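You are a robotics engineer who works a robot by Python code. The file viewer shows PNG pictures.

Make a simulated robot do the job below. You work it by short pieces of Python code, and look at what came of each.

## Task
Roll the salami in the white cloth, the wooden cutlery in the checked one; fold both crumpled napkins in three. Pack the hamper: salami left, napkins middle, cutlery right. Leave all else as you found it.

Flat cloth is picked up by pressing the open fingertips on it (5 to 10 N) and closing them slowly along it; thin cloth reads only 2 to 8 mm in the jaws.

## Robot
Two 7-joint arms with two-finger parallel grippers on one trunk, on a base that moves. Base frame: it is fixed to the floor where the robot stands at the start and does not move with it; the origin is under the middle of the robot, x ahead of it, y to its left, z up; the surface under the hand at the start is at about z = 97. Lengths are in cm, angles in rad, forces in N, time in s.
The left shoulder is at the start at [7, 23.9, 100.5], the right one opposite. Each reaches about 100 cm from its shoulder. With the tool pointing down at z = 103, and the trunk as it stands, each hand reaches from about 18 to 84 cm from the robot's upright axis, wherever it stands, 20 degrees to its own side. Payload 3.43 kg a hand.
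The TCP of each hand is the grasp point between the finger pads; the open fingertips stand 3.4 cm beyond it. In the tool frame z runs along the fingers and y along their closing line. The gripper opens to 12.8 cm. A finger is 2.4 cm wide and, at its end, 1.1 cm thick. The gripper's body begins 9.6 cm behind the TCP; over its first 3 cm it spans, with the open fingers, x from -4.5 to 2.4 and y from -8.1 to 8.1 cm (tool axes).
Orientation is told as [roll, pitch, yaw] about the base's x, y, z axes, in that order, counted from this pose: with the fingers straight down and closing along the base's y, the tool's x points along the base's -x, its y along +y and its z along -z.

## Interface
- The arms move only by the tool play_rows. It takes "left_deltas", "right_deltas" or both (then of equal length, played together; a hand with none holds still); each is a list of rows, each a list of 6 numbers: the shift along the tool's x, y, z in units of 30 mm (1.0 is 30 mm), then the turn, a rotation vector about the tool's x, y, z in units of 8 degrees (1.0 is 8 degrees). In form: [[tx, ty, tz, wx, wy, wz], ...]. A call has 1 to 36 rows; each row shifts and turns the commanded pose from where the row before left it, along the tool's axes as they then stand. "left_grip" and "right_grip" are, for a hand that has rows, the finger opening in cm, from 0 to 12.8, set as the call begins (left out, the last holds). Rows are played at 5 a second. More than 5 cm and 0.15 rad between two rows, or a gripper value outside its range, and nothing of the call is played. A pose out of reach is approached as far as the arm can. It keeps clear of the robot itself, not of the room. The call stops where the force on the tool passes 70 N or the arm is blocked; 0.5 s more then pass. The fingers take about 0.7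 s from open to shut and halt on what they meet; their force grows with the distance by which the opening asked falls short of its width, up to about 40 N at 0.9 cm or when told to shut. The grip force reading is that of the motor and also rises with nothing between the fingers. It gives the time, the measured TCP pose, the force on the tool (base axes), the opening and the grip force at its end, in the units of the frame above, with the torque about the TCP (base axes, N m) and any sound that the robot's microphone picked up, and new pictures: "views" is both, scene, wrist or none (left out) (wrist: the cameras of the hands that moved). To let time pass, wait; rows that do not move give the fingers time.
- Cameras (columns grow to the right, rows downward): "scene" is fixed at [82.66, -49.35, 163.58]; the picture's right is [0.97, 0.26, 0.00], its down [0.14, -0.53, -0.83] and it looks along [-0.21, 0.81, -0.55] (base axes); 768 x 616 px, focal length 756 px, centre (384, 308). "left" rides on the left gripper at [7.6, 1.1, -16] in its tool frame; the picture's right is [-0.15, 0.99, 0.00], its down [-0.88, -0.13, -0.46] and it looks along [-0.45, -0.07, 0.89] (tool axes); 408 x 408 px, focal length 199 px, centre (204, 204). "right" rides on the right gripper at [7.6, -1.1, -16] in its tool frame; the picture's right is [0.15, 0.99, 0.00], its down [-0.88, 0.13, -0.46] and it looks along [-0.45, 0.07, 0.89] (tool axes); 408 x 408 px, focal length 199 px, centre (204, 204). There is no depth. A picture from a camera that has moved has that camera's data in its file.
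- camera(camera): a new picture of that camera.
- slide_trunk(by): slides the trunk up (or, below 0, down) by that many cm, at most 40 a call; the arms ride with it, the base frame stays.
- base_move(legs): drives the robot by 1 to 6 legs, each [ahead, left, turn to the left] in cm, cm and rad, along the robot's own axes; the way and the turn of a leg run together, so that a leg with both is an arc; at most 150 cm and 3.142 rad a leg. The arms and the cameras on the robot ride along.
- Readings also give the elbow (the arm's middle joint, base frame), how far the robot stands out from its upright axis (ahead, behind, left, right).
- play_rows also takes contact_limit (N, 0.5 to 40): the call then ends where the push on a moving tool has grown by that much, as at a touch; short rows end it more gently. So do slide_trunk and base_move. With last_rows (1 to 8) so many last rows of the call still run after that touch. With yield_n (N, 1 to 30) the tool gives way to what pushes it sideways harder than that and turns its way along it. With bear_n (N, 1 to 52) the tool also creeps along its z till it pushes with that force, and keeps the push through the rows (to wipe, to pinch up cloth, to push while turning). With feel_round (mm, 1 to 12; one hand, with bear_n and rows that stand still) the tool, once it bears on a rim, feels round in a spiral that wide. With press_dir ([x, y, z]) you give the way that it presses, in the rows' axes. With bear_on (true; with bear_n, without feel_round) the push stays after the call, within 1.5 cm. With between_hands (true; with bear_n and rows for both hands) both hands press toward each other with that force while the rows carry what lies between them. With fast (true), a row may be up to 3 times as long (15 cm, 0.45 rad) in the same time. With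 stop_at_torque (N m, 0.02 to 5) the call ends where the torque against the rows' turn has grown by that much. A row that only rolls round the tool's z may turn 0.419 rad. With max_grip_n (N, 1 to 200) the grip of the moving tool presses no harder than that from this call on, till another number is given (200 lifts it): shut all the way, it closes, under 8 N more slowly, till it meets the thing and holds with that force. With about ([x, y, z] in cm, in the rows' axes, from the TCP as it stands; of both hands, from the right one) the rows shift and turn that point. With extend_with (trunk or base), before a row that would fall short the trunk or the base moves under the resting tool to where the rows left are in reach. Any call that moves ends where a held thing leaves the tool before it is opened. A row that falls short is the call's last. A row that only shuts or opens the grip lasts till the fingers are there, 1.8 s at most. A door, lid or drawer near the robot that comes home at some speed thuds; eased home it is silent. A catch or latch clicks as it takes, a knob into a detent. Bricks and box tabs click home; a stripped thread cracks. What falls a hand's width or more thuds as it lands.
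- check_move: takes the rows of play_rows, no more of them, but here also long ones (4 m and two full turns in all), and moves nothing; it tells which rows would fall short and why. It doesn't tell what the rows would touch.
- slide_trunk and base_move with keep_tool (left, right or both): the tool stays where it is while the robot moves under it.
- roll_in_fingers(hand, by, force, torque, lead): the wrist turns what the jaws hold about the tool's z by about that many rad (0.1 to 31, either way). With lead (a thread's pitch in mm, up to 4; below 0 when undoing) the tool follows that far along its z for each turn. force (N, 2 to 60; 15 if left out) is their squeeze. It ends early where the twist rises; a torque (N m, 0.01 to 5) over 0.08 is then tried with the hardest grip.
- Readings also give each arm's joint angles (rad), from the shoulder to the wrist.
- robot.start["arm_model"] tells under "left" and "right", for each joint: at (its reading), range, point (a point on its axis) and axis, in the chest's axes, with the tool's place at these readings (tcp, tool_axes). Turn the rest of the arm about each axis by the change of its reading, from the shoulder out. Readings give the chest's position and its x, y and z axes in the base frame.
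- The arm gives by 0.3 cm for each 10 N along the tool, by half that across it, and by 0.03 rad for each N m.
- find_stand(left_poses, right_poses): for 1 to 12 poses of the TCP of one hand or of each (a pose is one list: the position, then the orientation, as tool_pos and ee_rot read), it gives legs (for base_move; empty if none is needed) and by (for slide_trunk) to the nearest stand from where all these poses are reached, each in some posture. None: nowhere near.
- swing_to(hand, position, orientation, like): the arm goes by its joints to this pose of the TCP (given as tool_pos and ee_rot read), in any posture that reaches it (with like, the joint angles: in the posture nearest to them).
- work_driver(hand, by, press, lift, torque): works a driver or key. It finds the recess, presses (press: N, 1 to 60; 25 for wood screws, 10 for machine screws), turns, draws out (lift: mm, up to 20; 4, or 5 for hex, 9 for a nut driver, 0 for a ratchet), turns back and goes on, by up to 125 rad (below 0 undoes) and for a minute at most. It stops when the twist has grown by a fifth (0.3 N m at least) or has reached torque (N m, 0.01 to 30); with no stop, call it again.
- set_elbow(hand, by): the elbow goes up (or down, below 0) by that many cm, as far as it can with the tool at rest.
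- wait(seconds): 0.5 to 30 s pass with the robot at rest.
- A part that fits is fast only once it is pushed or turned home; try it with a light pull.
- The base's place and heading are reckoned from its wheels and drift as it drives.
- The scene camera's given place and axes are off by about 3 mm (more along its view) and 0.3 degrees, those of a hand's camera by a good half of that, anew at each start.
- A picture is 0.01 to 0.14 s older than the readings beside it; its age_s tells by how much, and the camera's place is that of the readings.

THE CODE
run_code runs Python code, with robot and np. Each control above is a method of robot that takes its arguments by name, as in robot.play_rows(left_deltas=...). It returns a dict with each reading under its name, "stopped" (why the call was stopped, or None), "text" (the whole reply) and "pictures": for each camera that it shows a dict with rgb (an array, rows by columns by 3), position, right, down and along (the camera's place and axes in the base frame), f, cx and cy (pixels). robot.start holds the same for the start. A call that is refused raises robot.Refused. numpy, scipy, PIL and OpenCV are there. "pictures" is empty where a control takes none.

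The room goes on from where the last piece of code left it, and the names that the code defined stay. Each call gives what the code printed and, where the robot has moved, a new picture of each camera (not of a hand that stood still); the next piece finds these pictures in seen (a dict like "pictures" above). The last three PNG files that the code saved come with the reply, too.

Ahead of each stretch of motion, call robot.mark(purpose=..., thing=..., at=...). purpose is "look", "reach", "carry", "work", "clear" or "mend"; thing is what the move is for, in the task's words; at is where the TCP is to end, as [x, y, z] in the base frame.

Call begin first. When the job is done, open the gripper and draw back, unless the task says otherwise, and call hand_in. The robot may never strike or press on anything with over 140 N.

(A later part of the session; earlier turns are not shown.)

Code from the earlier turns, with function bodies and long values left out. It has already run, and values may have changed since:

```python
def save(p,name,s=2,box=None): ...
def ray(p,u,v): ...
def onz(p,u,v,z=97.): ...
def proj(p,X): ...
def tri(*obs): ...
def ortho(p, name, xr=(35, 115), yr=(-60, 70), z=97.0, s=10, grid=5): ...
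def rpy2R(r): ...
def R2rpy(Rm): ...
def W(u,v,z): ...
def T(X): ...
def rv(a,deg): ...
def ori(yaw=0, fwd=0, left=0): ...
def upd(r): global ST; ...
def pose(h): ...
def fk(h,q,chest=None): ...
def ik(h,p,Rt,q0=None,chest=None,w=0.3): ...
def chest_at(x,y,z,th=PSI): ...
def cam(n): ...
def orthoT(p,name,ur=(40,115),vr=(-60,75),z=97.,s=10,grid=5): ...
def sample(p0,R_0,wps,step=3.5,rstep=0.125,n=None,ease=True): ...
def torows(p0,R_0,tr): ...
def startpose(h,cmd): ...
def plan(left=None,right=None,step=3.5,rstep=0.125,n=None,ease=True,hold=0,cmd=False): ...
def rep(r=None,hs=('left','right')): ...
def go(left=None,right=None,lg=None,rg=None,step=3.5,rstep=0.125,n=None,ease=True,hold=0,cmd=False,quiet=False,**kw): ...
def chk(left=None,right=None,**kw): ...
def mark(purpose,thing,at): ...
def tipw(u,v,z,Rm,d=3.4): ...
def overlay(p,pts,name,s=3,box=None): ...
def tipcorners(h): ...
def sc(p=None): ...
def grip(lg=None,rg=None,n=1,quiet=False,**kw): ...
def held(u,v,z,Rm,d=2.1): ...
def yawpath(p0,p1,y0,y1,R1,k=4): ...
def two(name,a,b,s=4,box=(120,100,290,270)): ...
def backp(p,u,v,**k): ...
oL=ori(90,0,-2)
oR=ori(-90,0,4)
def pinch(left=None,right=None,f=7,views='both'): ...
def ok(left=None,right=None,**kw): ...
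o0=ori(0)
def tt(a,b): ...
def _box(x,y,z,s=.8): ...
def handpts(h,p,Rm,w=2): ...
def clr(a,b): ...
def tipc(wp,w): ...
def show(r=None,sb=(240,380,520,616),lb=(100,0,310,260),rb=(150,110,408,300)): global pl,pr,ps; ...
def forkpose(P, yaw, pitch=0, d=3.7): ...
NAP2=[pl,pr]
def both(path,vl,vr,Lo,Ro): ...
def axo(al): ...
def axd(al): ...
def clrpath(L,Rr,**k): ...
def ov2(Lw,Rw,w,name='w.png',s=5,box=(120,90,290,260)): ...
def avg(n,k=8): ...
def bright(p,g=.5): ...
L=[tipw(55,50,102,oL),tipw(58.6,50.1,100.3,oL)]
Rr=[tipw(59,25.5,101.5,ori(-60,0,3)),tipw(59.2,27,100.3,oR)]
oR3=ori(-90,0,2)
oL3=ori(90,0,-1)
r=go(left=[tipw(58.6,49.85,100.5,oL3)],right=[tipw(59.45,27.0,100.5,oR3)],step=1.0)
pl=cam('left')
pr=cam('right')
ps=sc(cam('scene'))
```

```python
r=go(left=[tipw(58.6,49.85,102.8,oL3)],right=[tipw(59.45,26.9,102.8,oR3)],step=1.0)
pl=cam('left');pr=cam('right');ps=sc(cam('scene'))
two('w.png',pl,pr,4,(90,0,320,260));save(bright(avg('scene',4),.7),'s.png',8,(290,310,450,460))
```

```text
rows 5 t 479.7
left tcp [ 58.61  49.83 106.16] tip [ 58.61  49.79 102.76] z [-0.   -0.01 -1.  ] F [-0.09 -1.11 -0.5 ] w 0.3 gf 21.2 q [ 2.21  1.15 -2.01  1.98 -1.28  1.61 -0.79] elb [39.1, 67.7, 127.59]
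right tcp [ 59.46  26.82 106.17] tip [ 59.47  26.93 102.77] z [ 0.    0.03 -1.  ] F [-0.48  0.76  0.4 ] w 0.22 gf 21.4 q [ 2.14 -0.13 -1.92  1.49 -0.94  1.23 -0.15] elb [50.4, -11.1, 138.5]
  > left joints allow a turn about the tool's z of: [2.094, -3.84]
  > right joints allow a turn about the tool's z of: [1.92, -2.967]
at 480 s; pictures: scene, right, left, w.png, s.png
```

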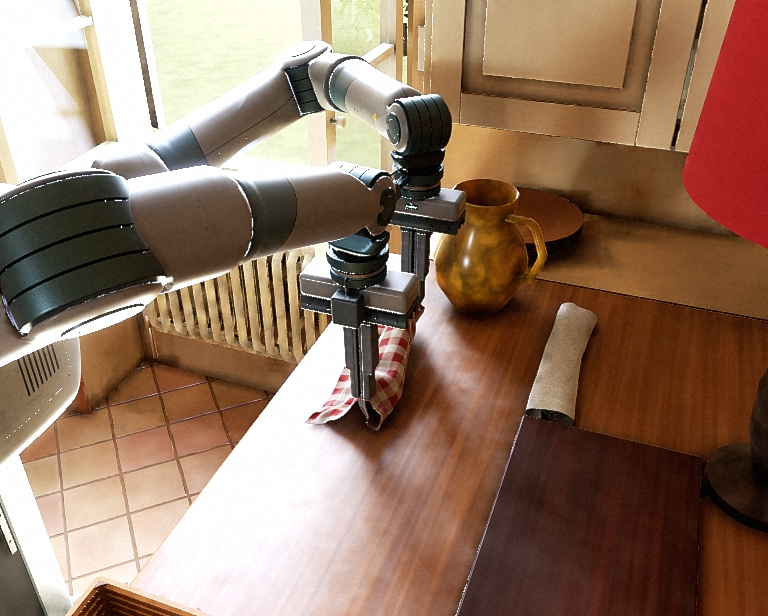

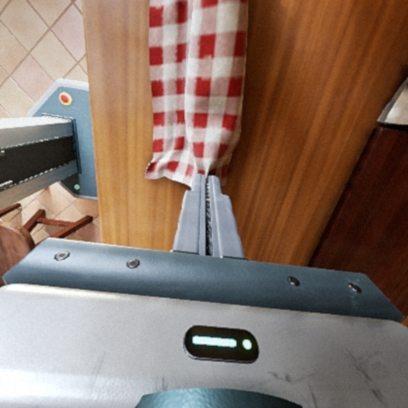

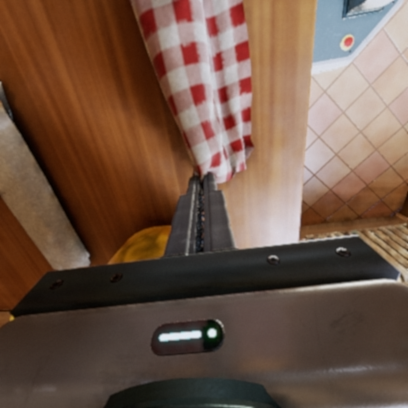

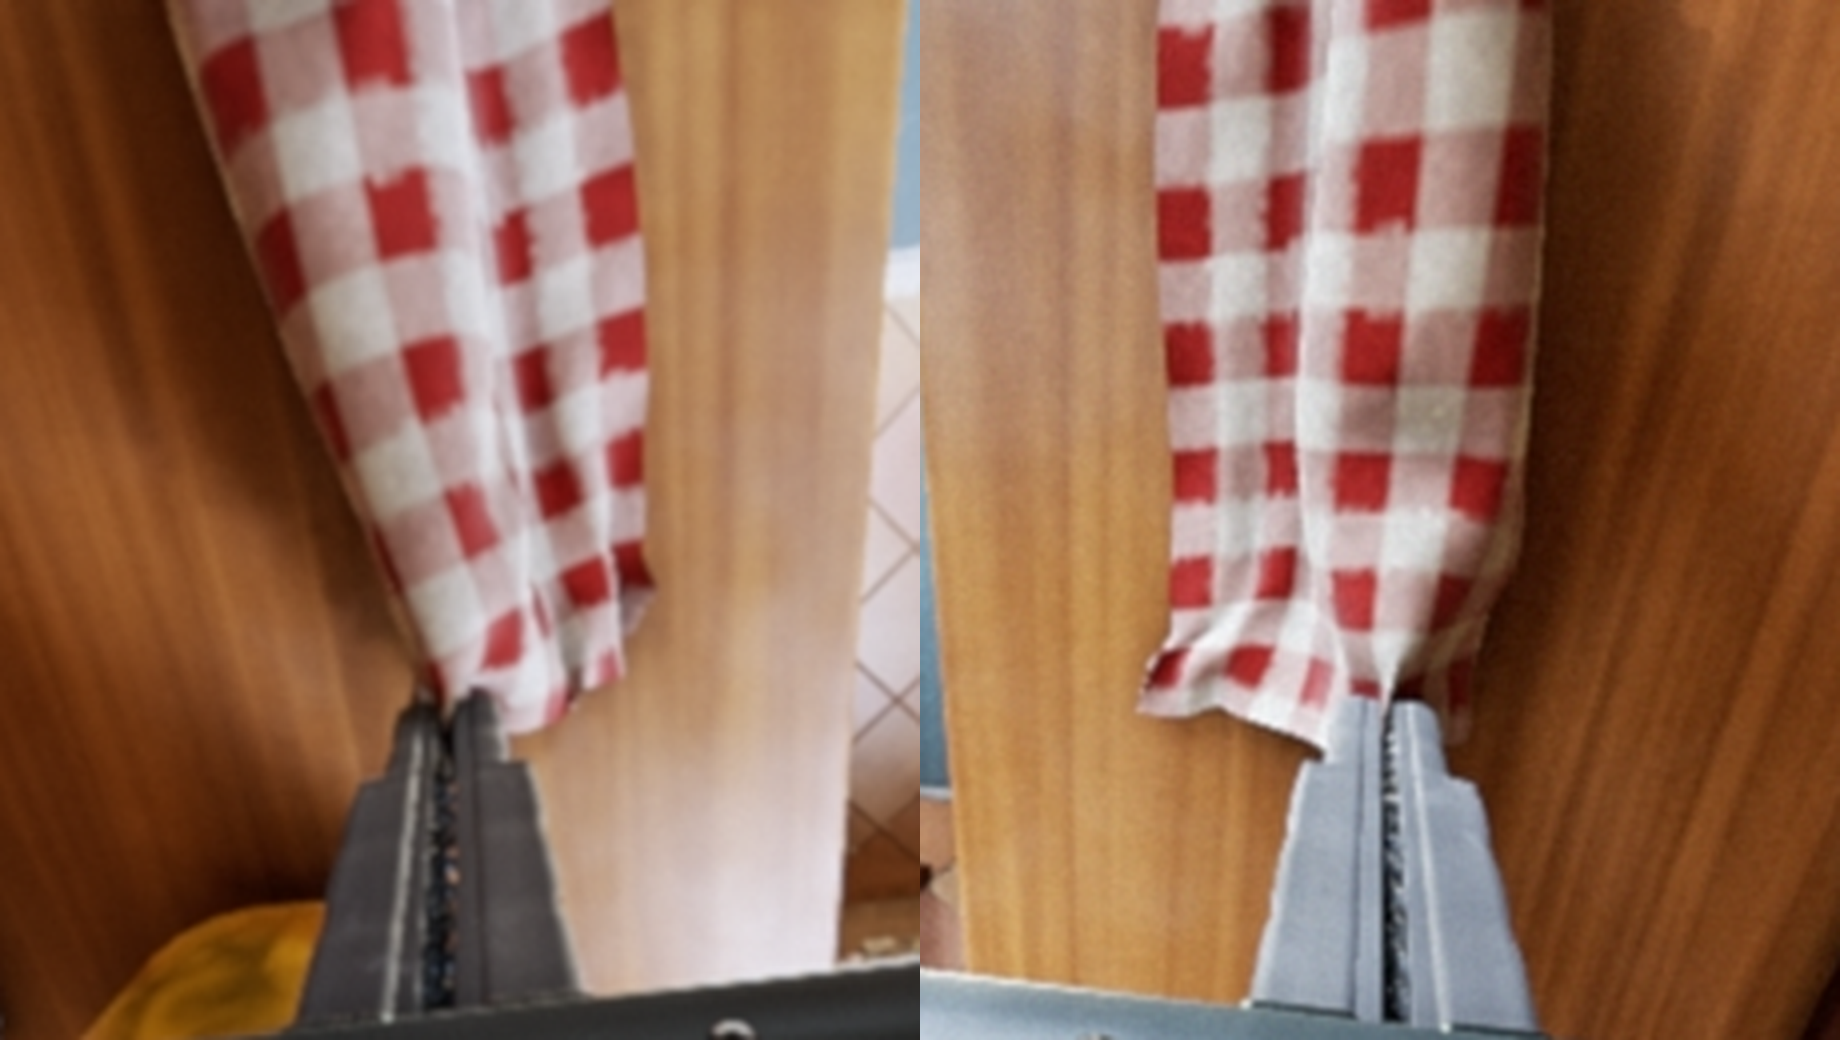

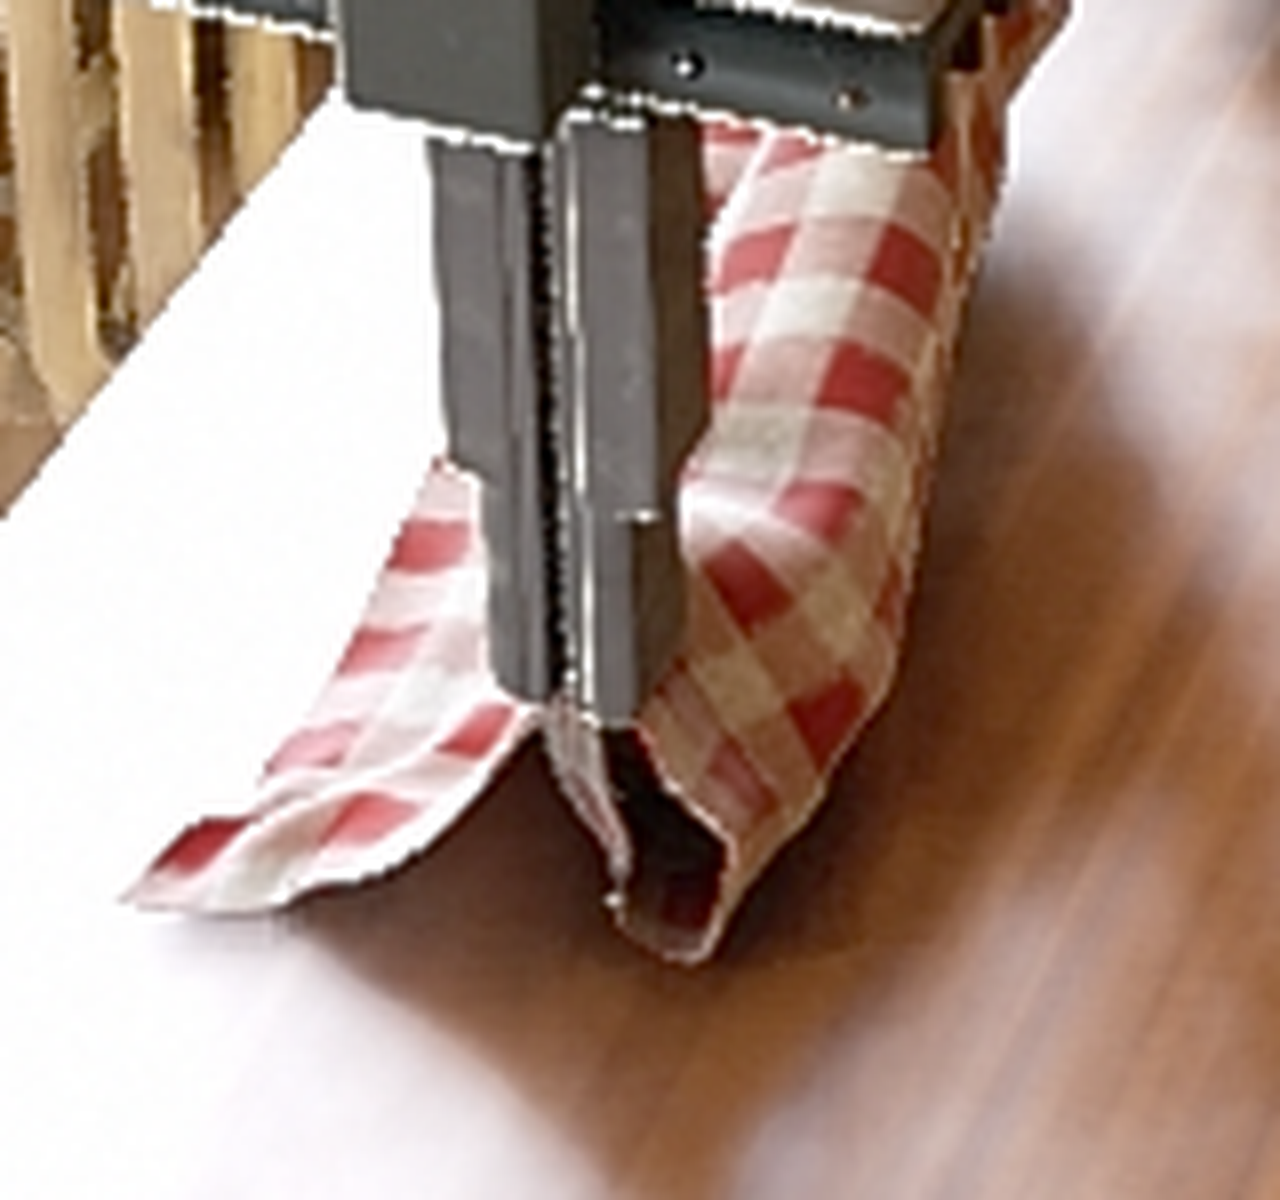

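```python
sp=22.9
def pair(u,vr_,z,t,extra=()): return tipw(u,vr_+sp,z,ori(90,t,-1))+extra,tipw(u,vr_,z,ori(-90,t,2))+extra
P=[pair(62,24,106.5,2),pair(74,13,108.6,10),pair(89,7.5,108.6,20)]
L,Rr=[p[0] for p in P],[p[1] for p in P]
if ok(L,Rr): r=go(left=L,right=Rr,step=2.5,hold=2)
pl=cam('left');pr=cam('right');ps=sc(cam('scene'))
two('w.png',pl,pr,4,(90,0,320,260))
```

```text
rows 19 t 484.1
left tcp [ 87.92  30.68 111.91] tip [ 89.07  30.61 108.71] z [ 0.34 -0.02 -0.94] F [-0.23 -0.73 -0.1 ] w 0.3 gf 21.7 q [ 2.02  0.47 -1.93  1.23 -1.36  1.3  -0.85] elb [56.0, 44.7, 132.8]
right tcp [ 87.93   7.44 111.75] tip [ 89.08   7.56 108.55] z [ 0.34  0.04 -0.94] F [-0.53  1.25  0.5 ] w 0.22 gf 21.2 q [ 2.05  0.1  -2.04  1.05 -1.19  1.22 -0.72] elb [52.1, -21.3, 135.1]
  > left_mean force: [0.11, -1.08, 0.11]
  > right_mean force: [-0.19, 0.81, 0.61]
  > left joints allow a turn about the tool's z of: [2.094, -4.014]
  > right joints allow a turn about the tool's z of: [3.84, -2.269]
at 484 s; pictures: scene, right, left, w.png
```

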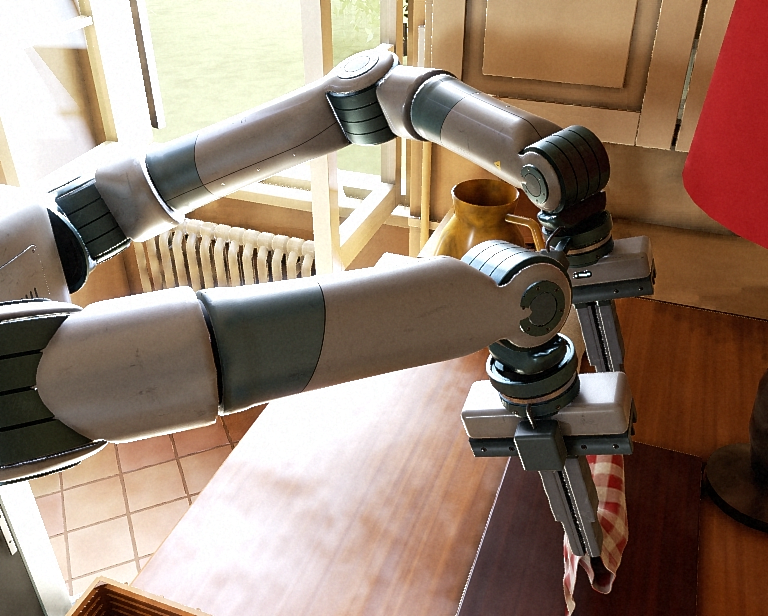

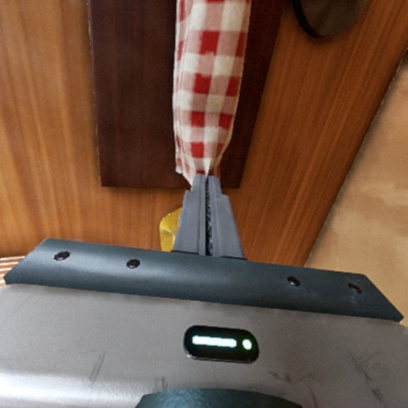

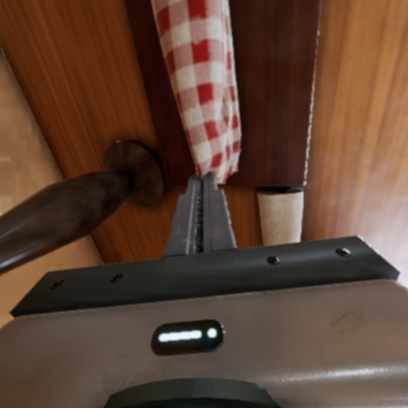

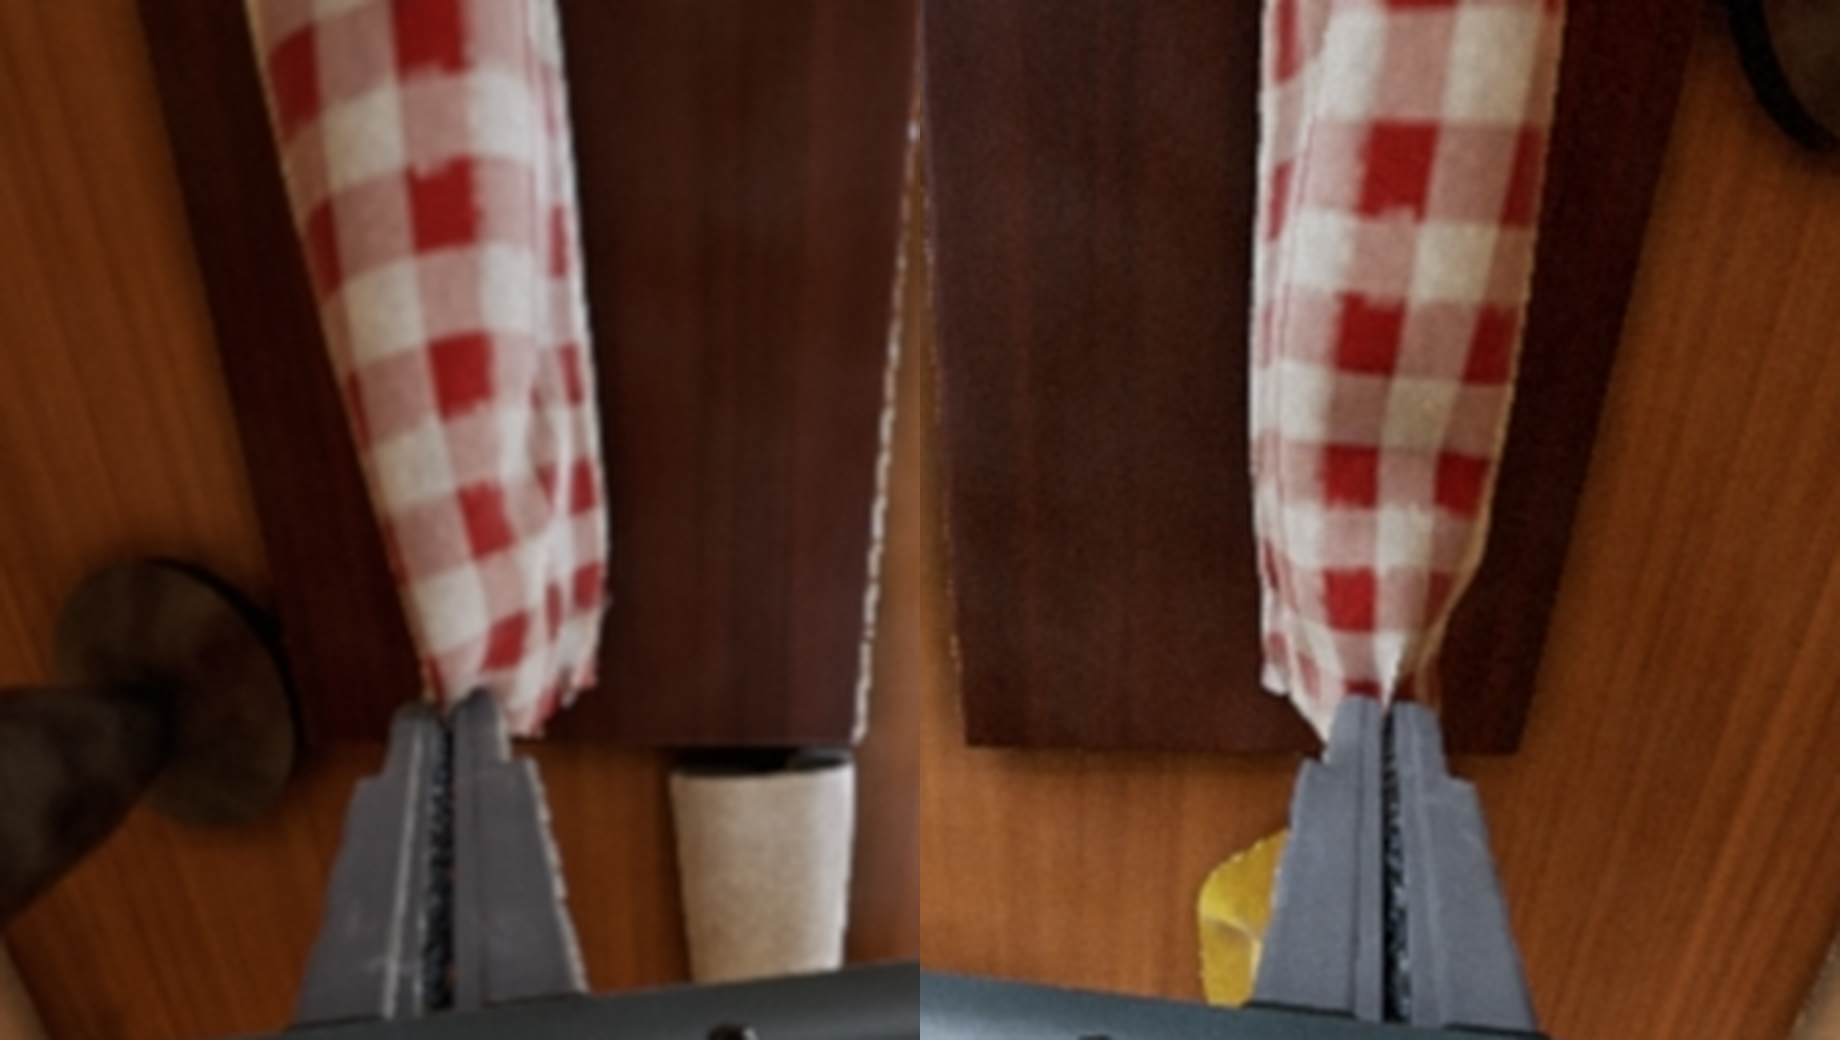

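```python
print(backp(ps,569,615,v_=6.3),backp(ps,603,593,v_=6.3))
save(bright(avg('scene',3),.7),'s.png',6,(520,440,680,616))
```

```text
[ 88.82   6.3  100.18] [ 91.26   6.3  104.67]
at 487 s; pictures: s.png
```

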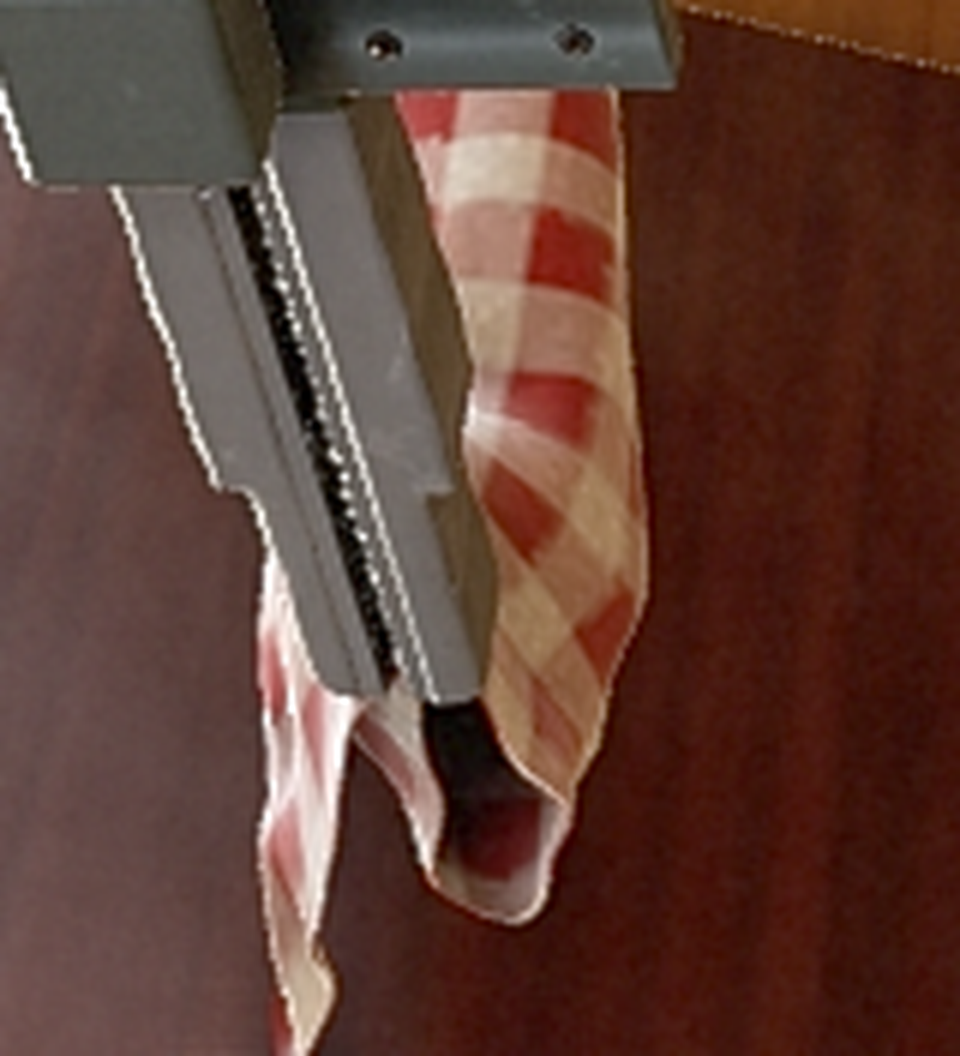

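```python
P=[pair(88.2,7.5,107.2,18),pair(85.3,7.5,104.7,13),pair(82.7,7.5,102.6,8),pair(82.0,7.5,101.2,6),pair(82.0,7.5,100.3,6)]
L,Rr=[p[0] for p in P],[p[1] for p in P]
if ok(L,Rr): r=go(left=L,right=Rr,step=1.2)
pl=cam('left');pr=cam('right');ps=sc(cam('scene'))
two('w.png',pl,pr,4,(90,0,320,260));save(bright(ps,.7),'s.png',6,(470,440,630,616))
```

```text
rows 11 t 491.5
left tcp [ 81.72  30.38 103.67] tip [ 82.07  30.31 100.29] z [ 0.1  -0.02 -0.99] F [ 0.28 -0.78  0.4 ] w 0.3 gf 21.5 q [ 1.94  0.51 -1.93  1.33 -1.28  1.39 -0.81] elb [56.8, 46.0, 129.5]
right tcp [ 81.67   7.51 103.64] tip [ 82.03   7.64 100.26] z [ 0.11  0.04 -0.99] F [-0.16  0.59  1.  ] w 0.22 gf 21.7 q [ 1.97  0.14 -2.02  1.17 -1.11  1.29 -0.66] elb [53.2, -23.1, 131.8]
  > left joints allow a turn about the tool's z of: [2.094, -4.014]
  > right joints allow a turn about the tool's z of: [3.84, -2.269]
at 492 s; pictures: scene, right, left, w.png, s.png
```

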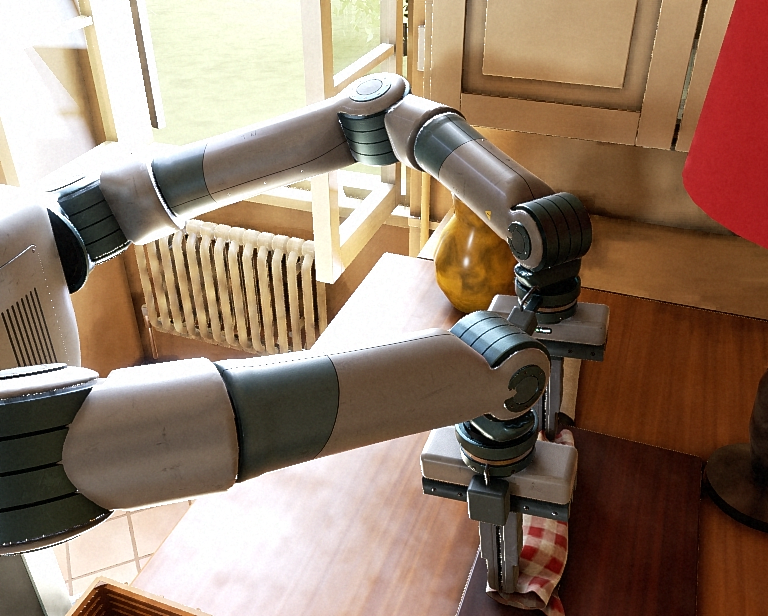

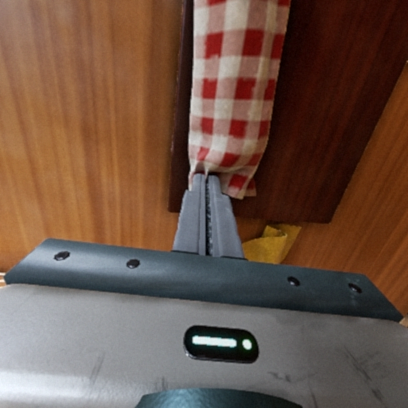

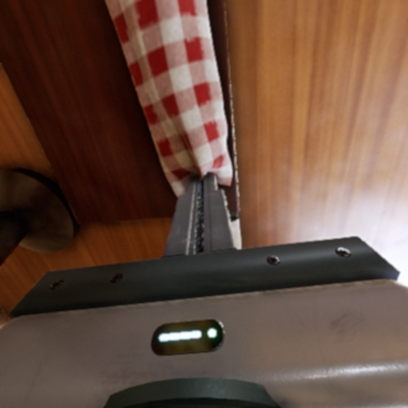

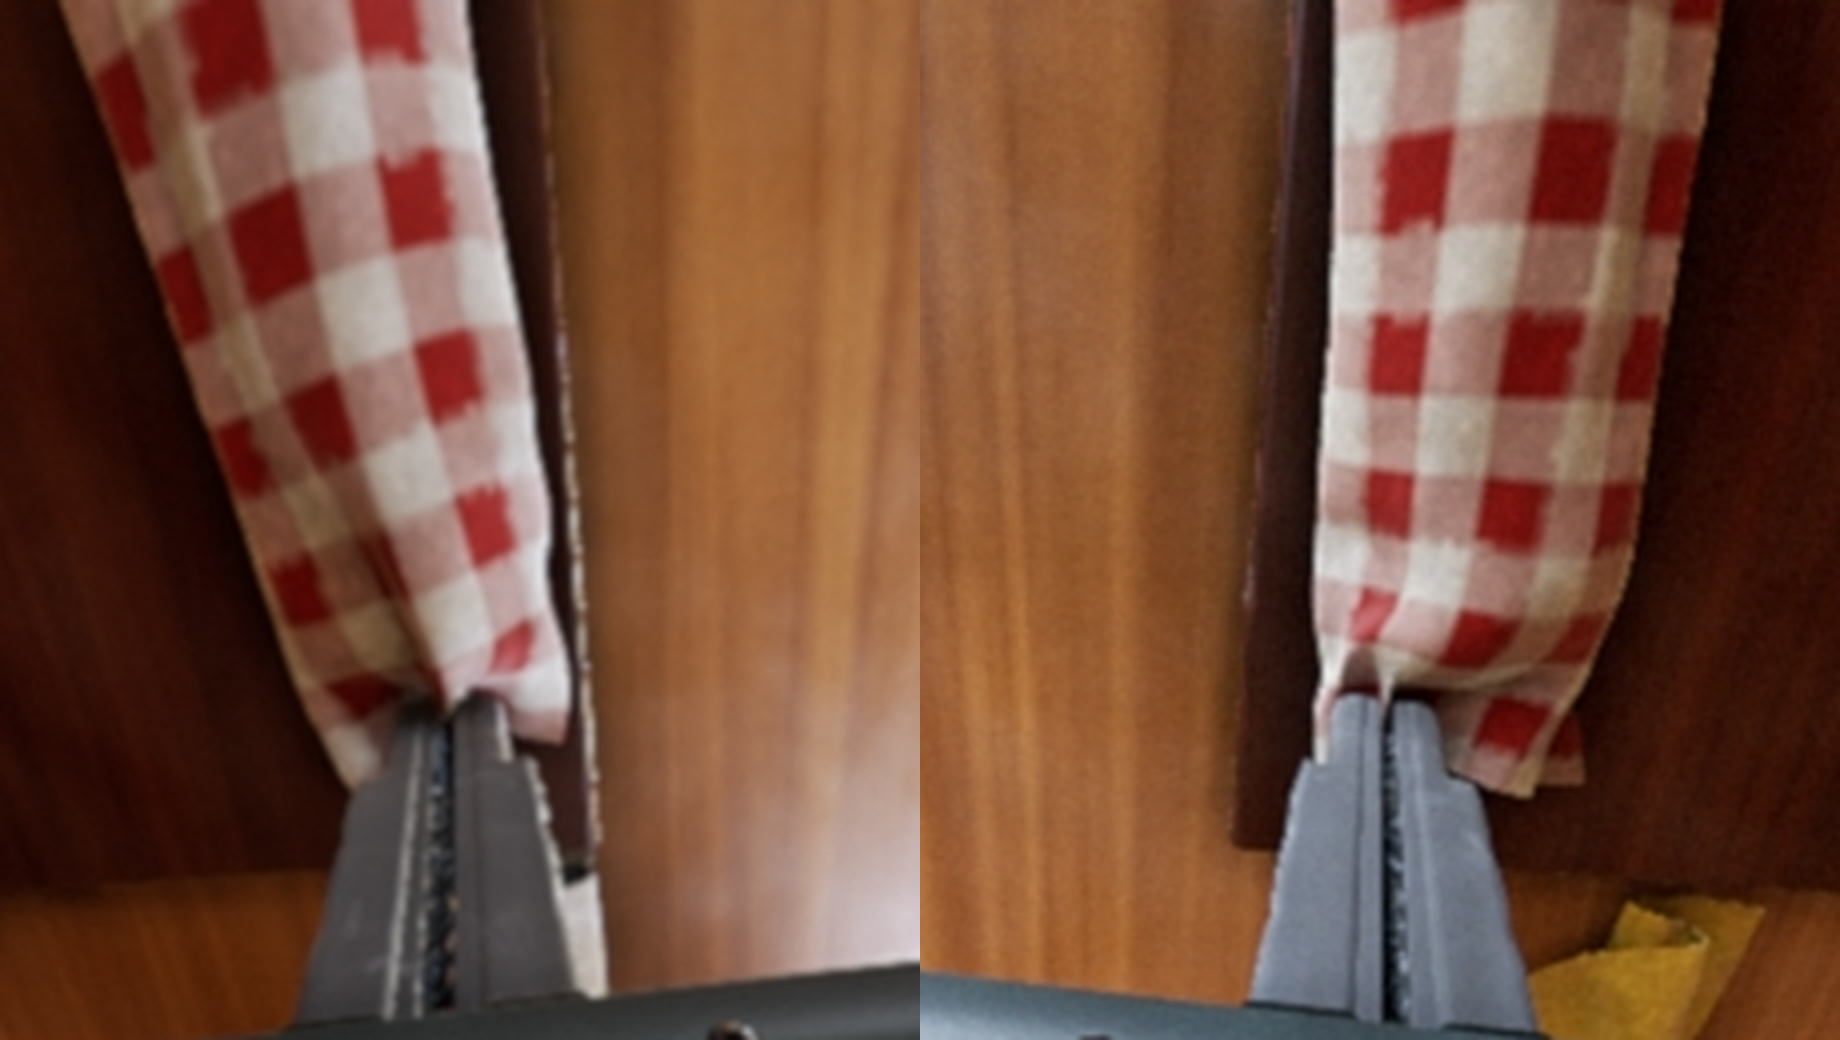

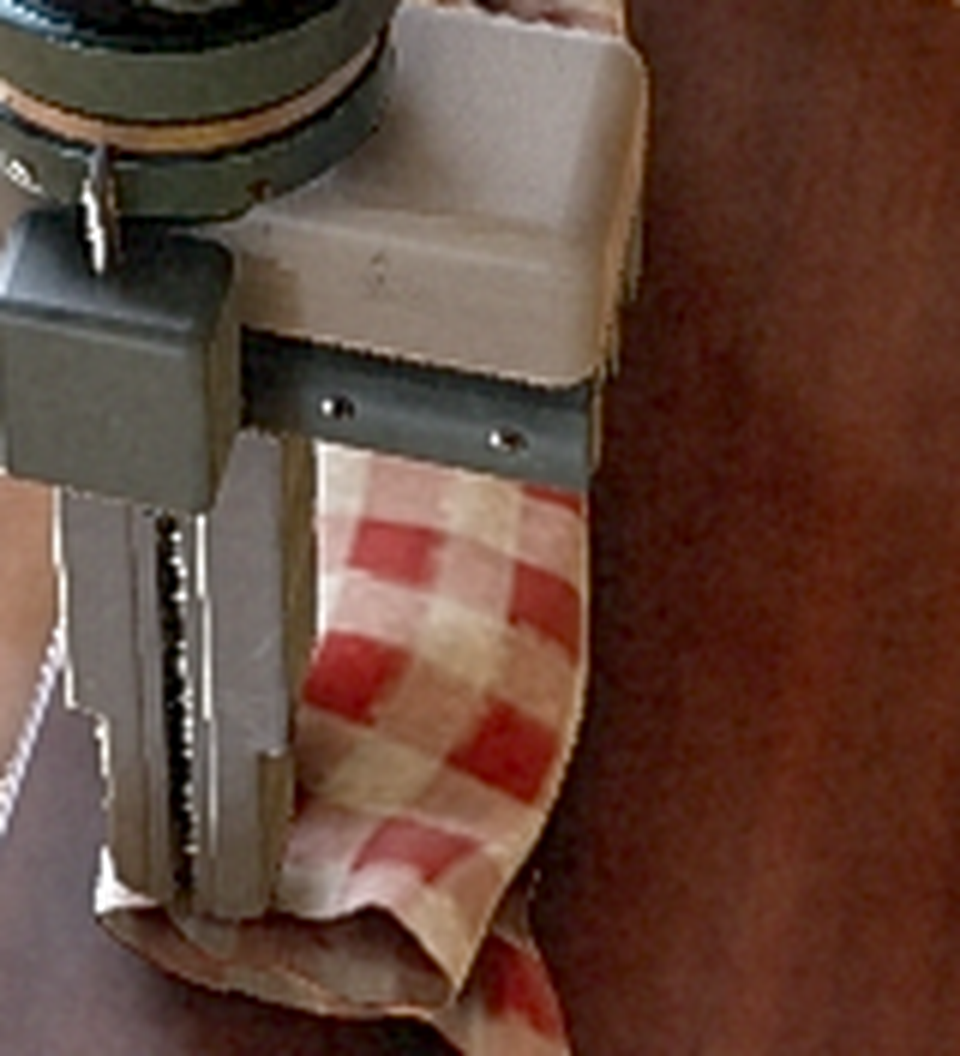

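```python
print(pose('left'),pose('right'))
```

```text
(array([ 84.34,  22.07, 103.67]), array([[-0.1 , -0.99,  0.1 ],
       [-1.  ,  0.09, -0.03],
       [ 0.02, -0.1 , -0.99]])) (array([ 82.01,  -0.68, 103.64]), array([[ 0.1 ,  0.99,  0.11],
       [ 0.99, -0.11,  0.03],
       [ 0.04,  0.1 , -0.99]]))
at 492 s; pictures: none, as the robot has not moved
```

```python
pl=cam('left');pr=cam('right');ps=sc(cam('scene'))
save(pr,'r.png',2.5)
orthoT(NAP2[1],'nap.png',(40,115),(-60,15),97.5,12,5)
save(ps,'s.png',1.5)
```

```text
at 492 s; pictures: r.png, nap.png, s.png
```

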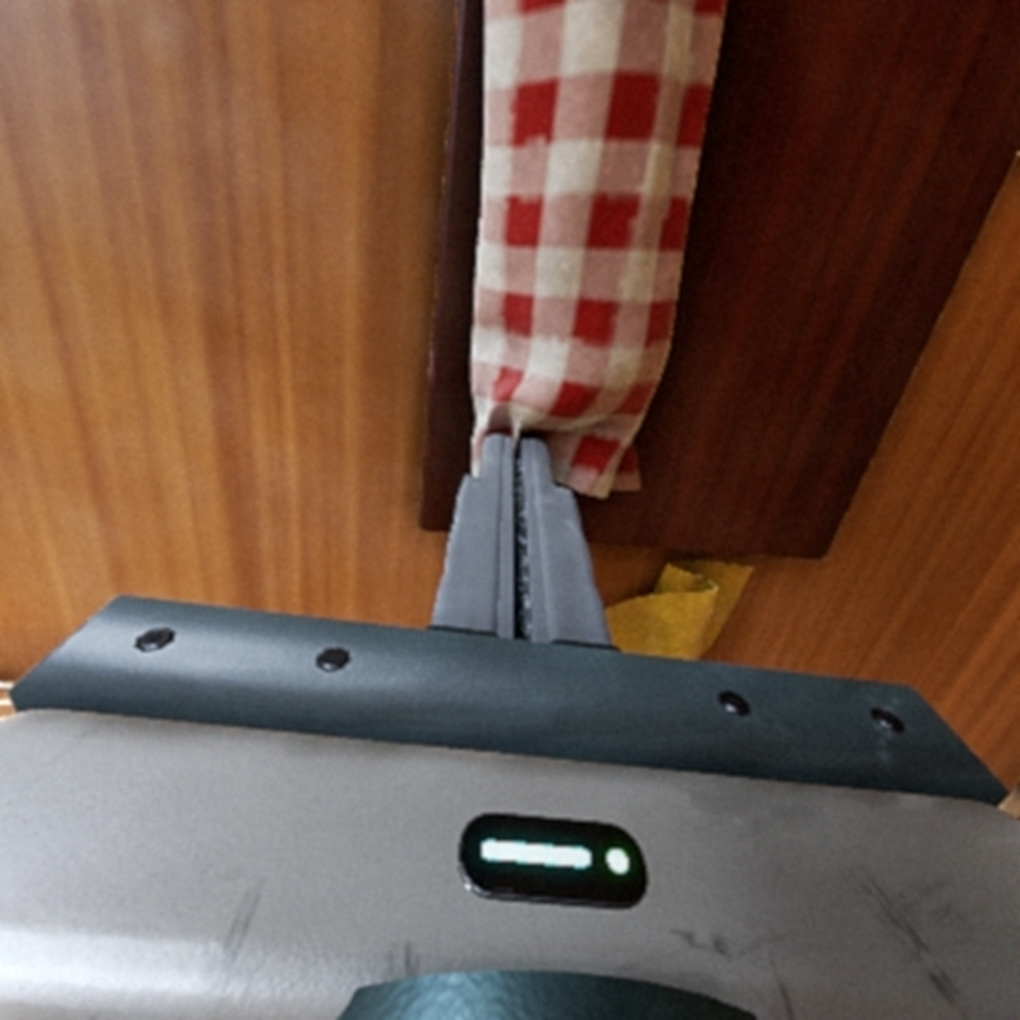

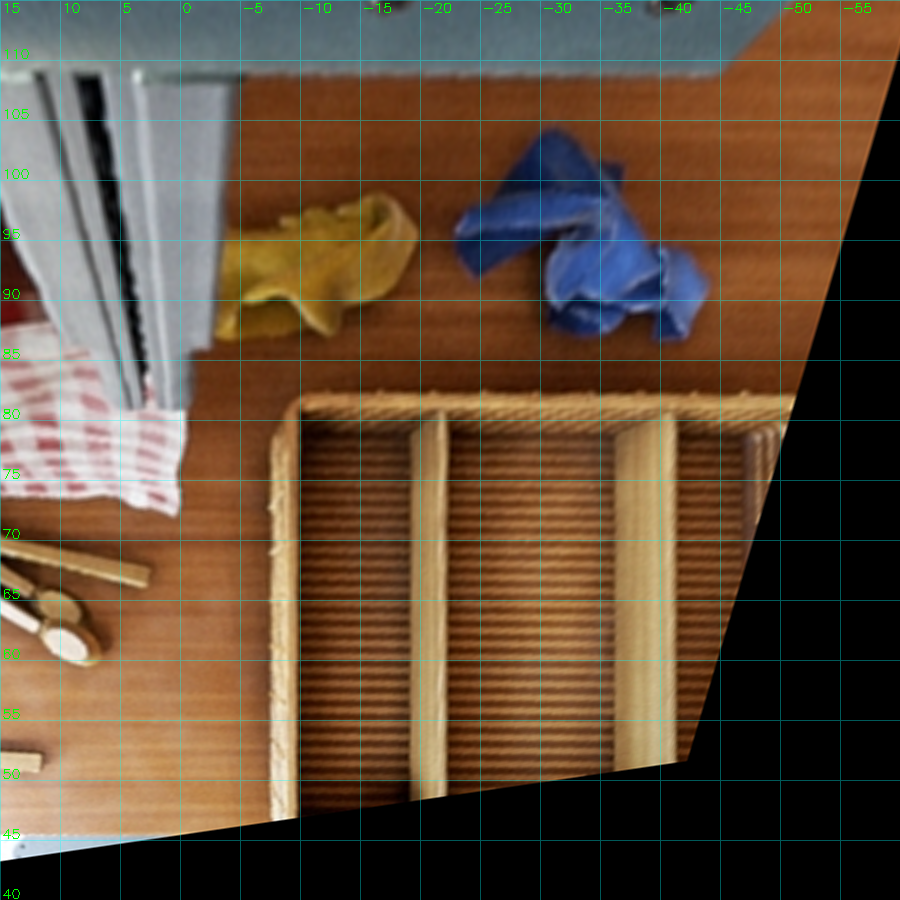

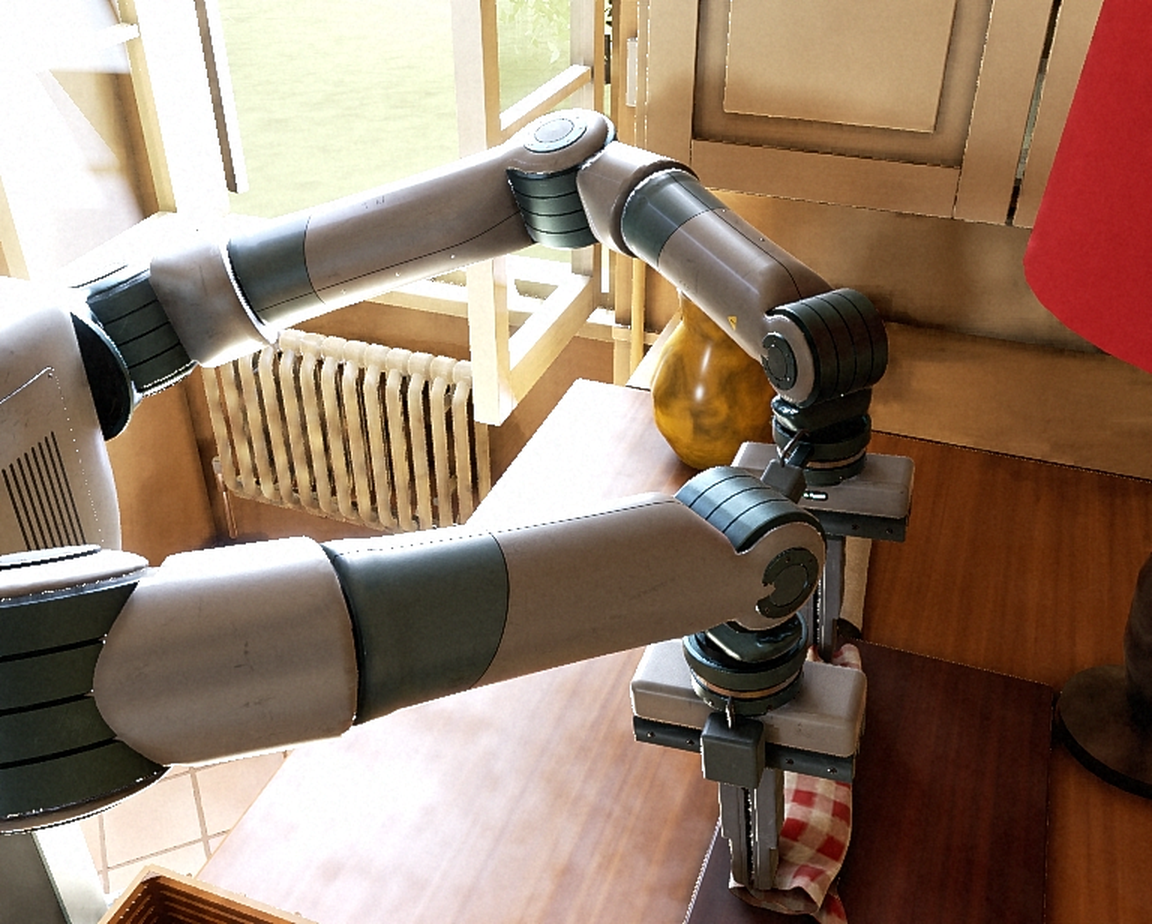

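```python
mark('clear','wooden cutlery in the checked cloth',W(82,7.6,112))
grip(lg=2.4,rg=2.4,n=2,quiet=True)
Lw=[tipw(82,30.6,105,ori(90,6,-1)),tipw(76,33,112,ori(90,3,-1))]
Rw=[tipw(82,7.3,105,ori(-90,6,2)),tipw(84.5,2.0,112,ori(-90,12,2))]
if ok(Lw,Rw):
    r=go(left=Lw,right=Rw,step=2.5)
pl=cam('left');pr=cam('right');ps=sc(cam('scene'))
save(pr,'r.png',2.5);save(pl,'l.png',2.5);save(ps,'s.png',3,(380,380,700,616))
```

```text
rows 8 t 495.8
left tcp [ 75.72  33.06 115.37] tip [ 75.9   33.03 111.98] z [ 0.05 -0.01 -1.  ] F [ 0.3  -0.98 -0.6 ] w 2.4 gf 0.0 q [ 2.12  0.58 -1.9   1.41 -1.16  1.59 -0.81] elb [52.8, 49.3, 135.4]
right tcp [ 83.71   1.95 115.38] tip [ 84.42   2.06 112.06] z [ 0.21  0.03 -0.98] F [-1.15  0.49  0.6 ] w 2.41 gf 0.0 q [ 2.11  0.21 -2.    1.11 -1.1   1.39 -0.78] elb [50.0, -25.9, 137.3]
  > left joints allow a turn about the tool's z of: [2.269, -4.014]
  > right joints allow a turn about the tool's z of: [4.014, -2.269]
at 496 s; pictures: scene, right, left, r.png, l.png, s.png
```

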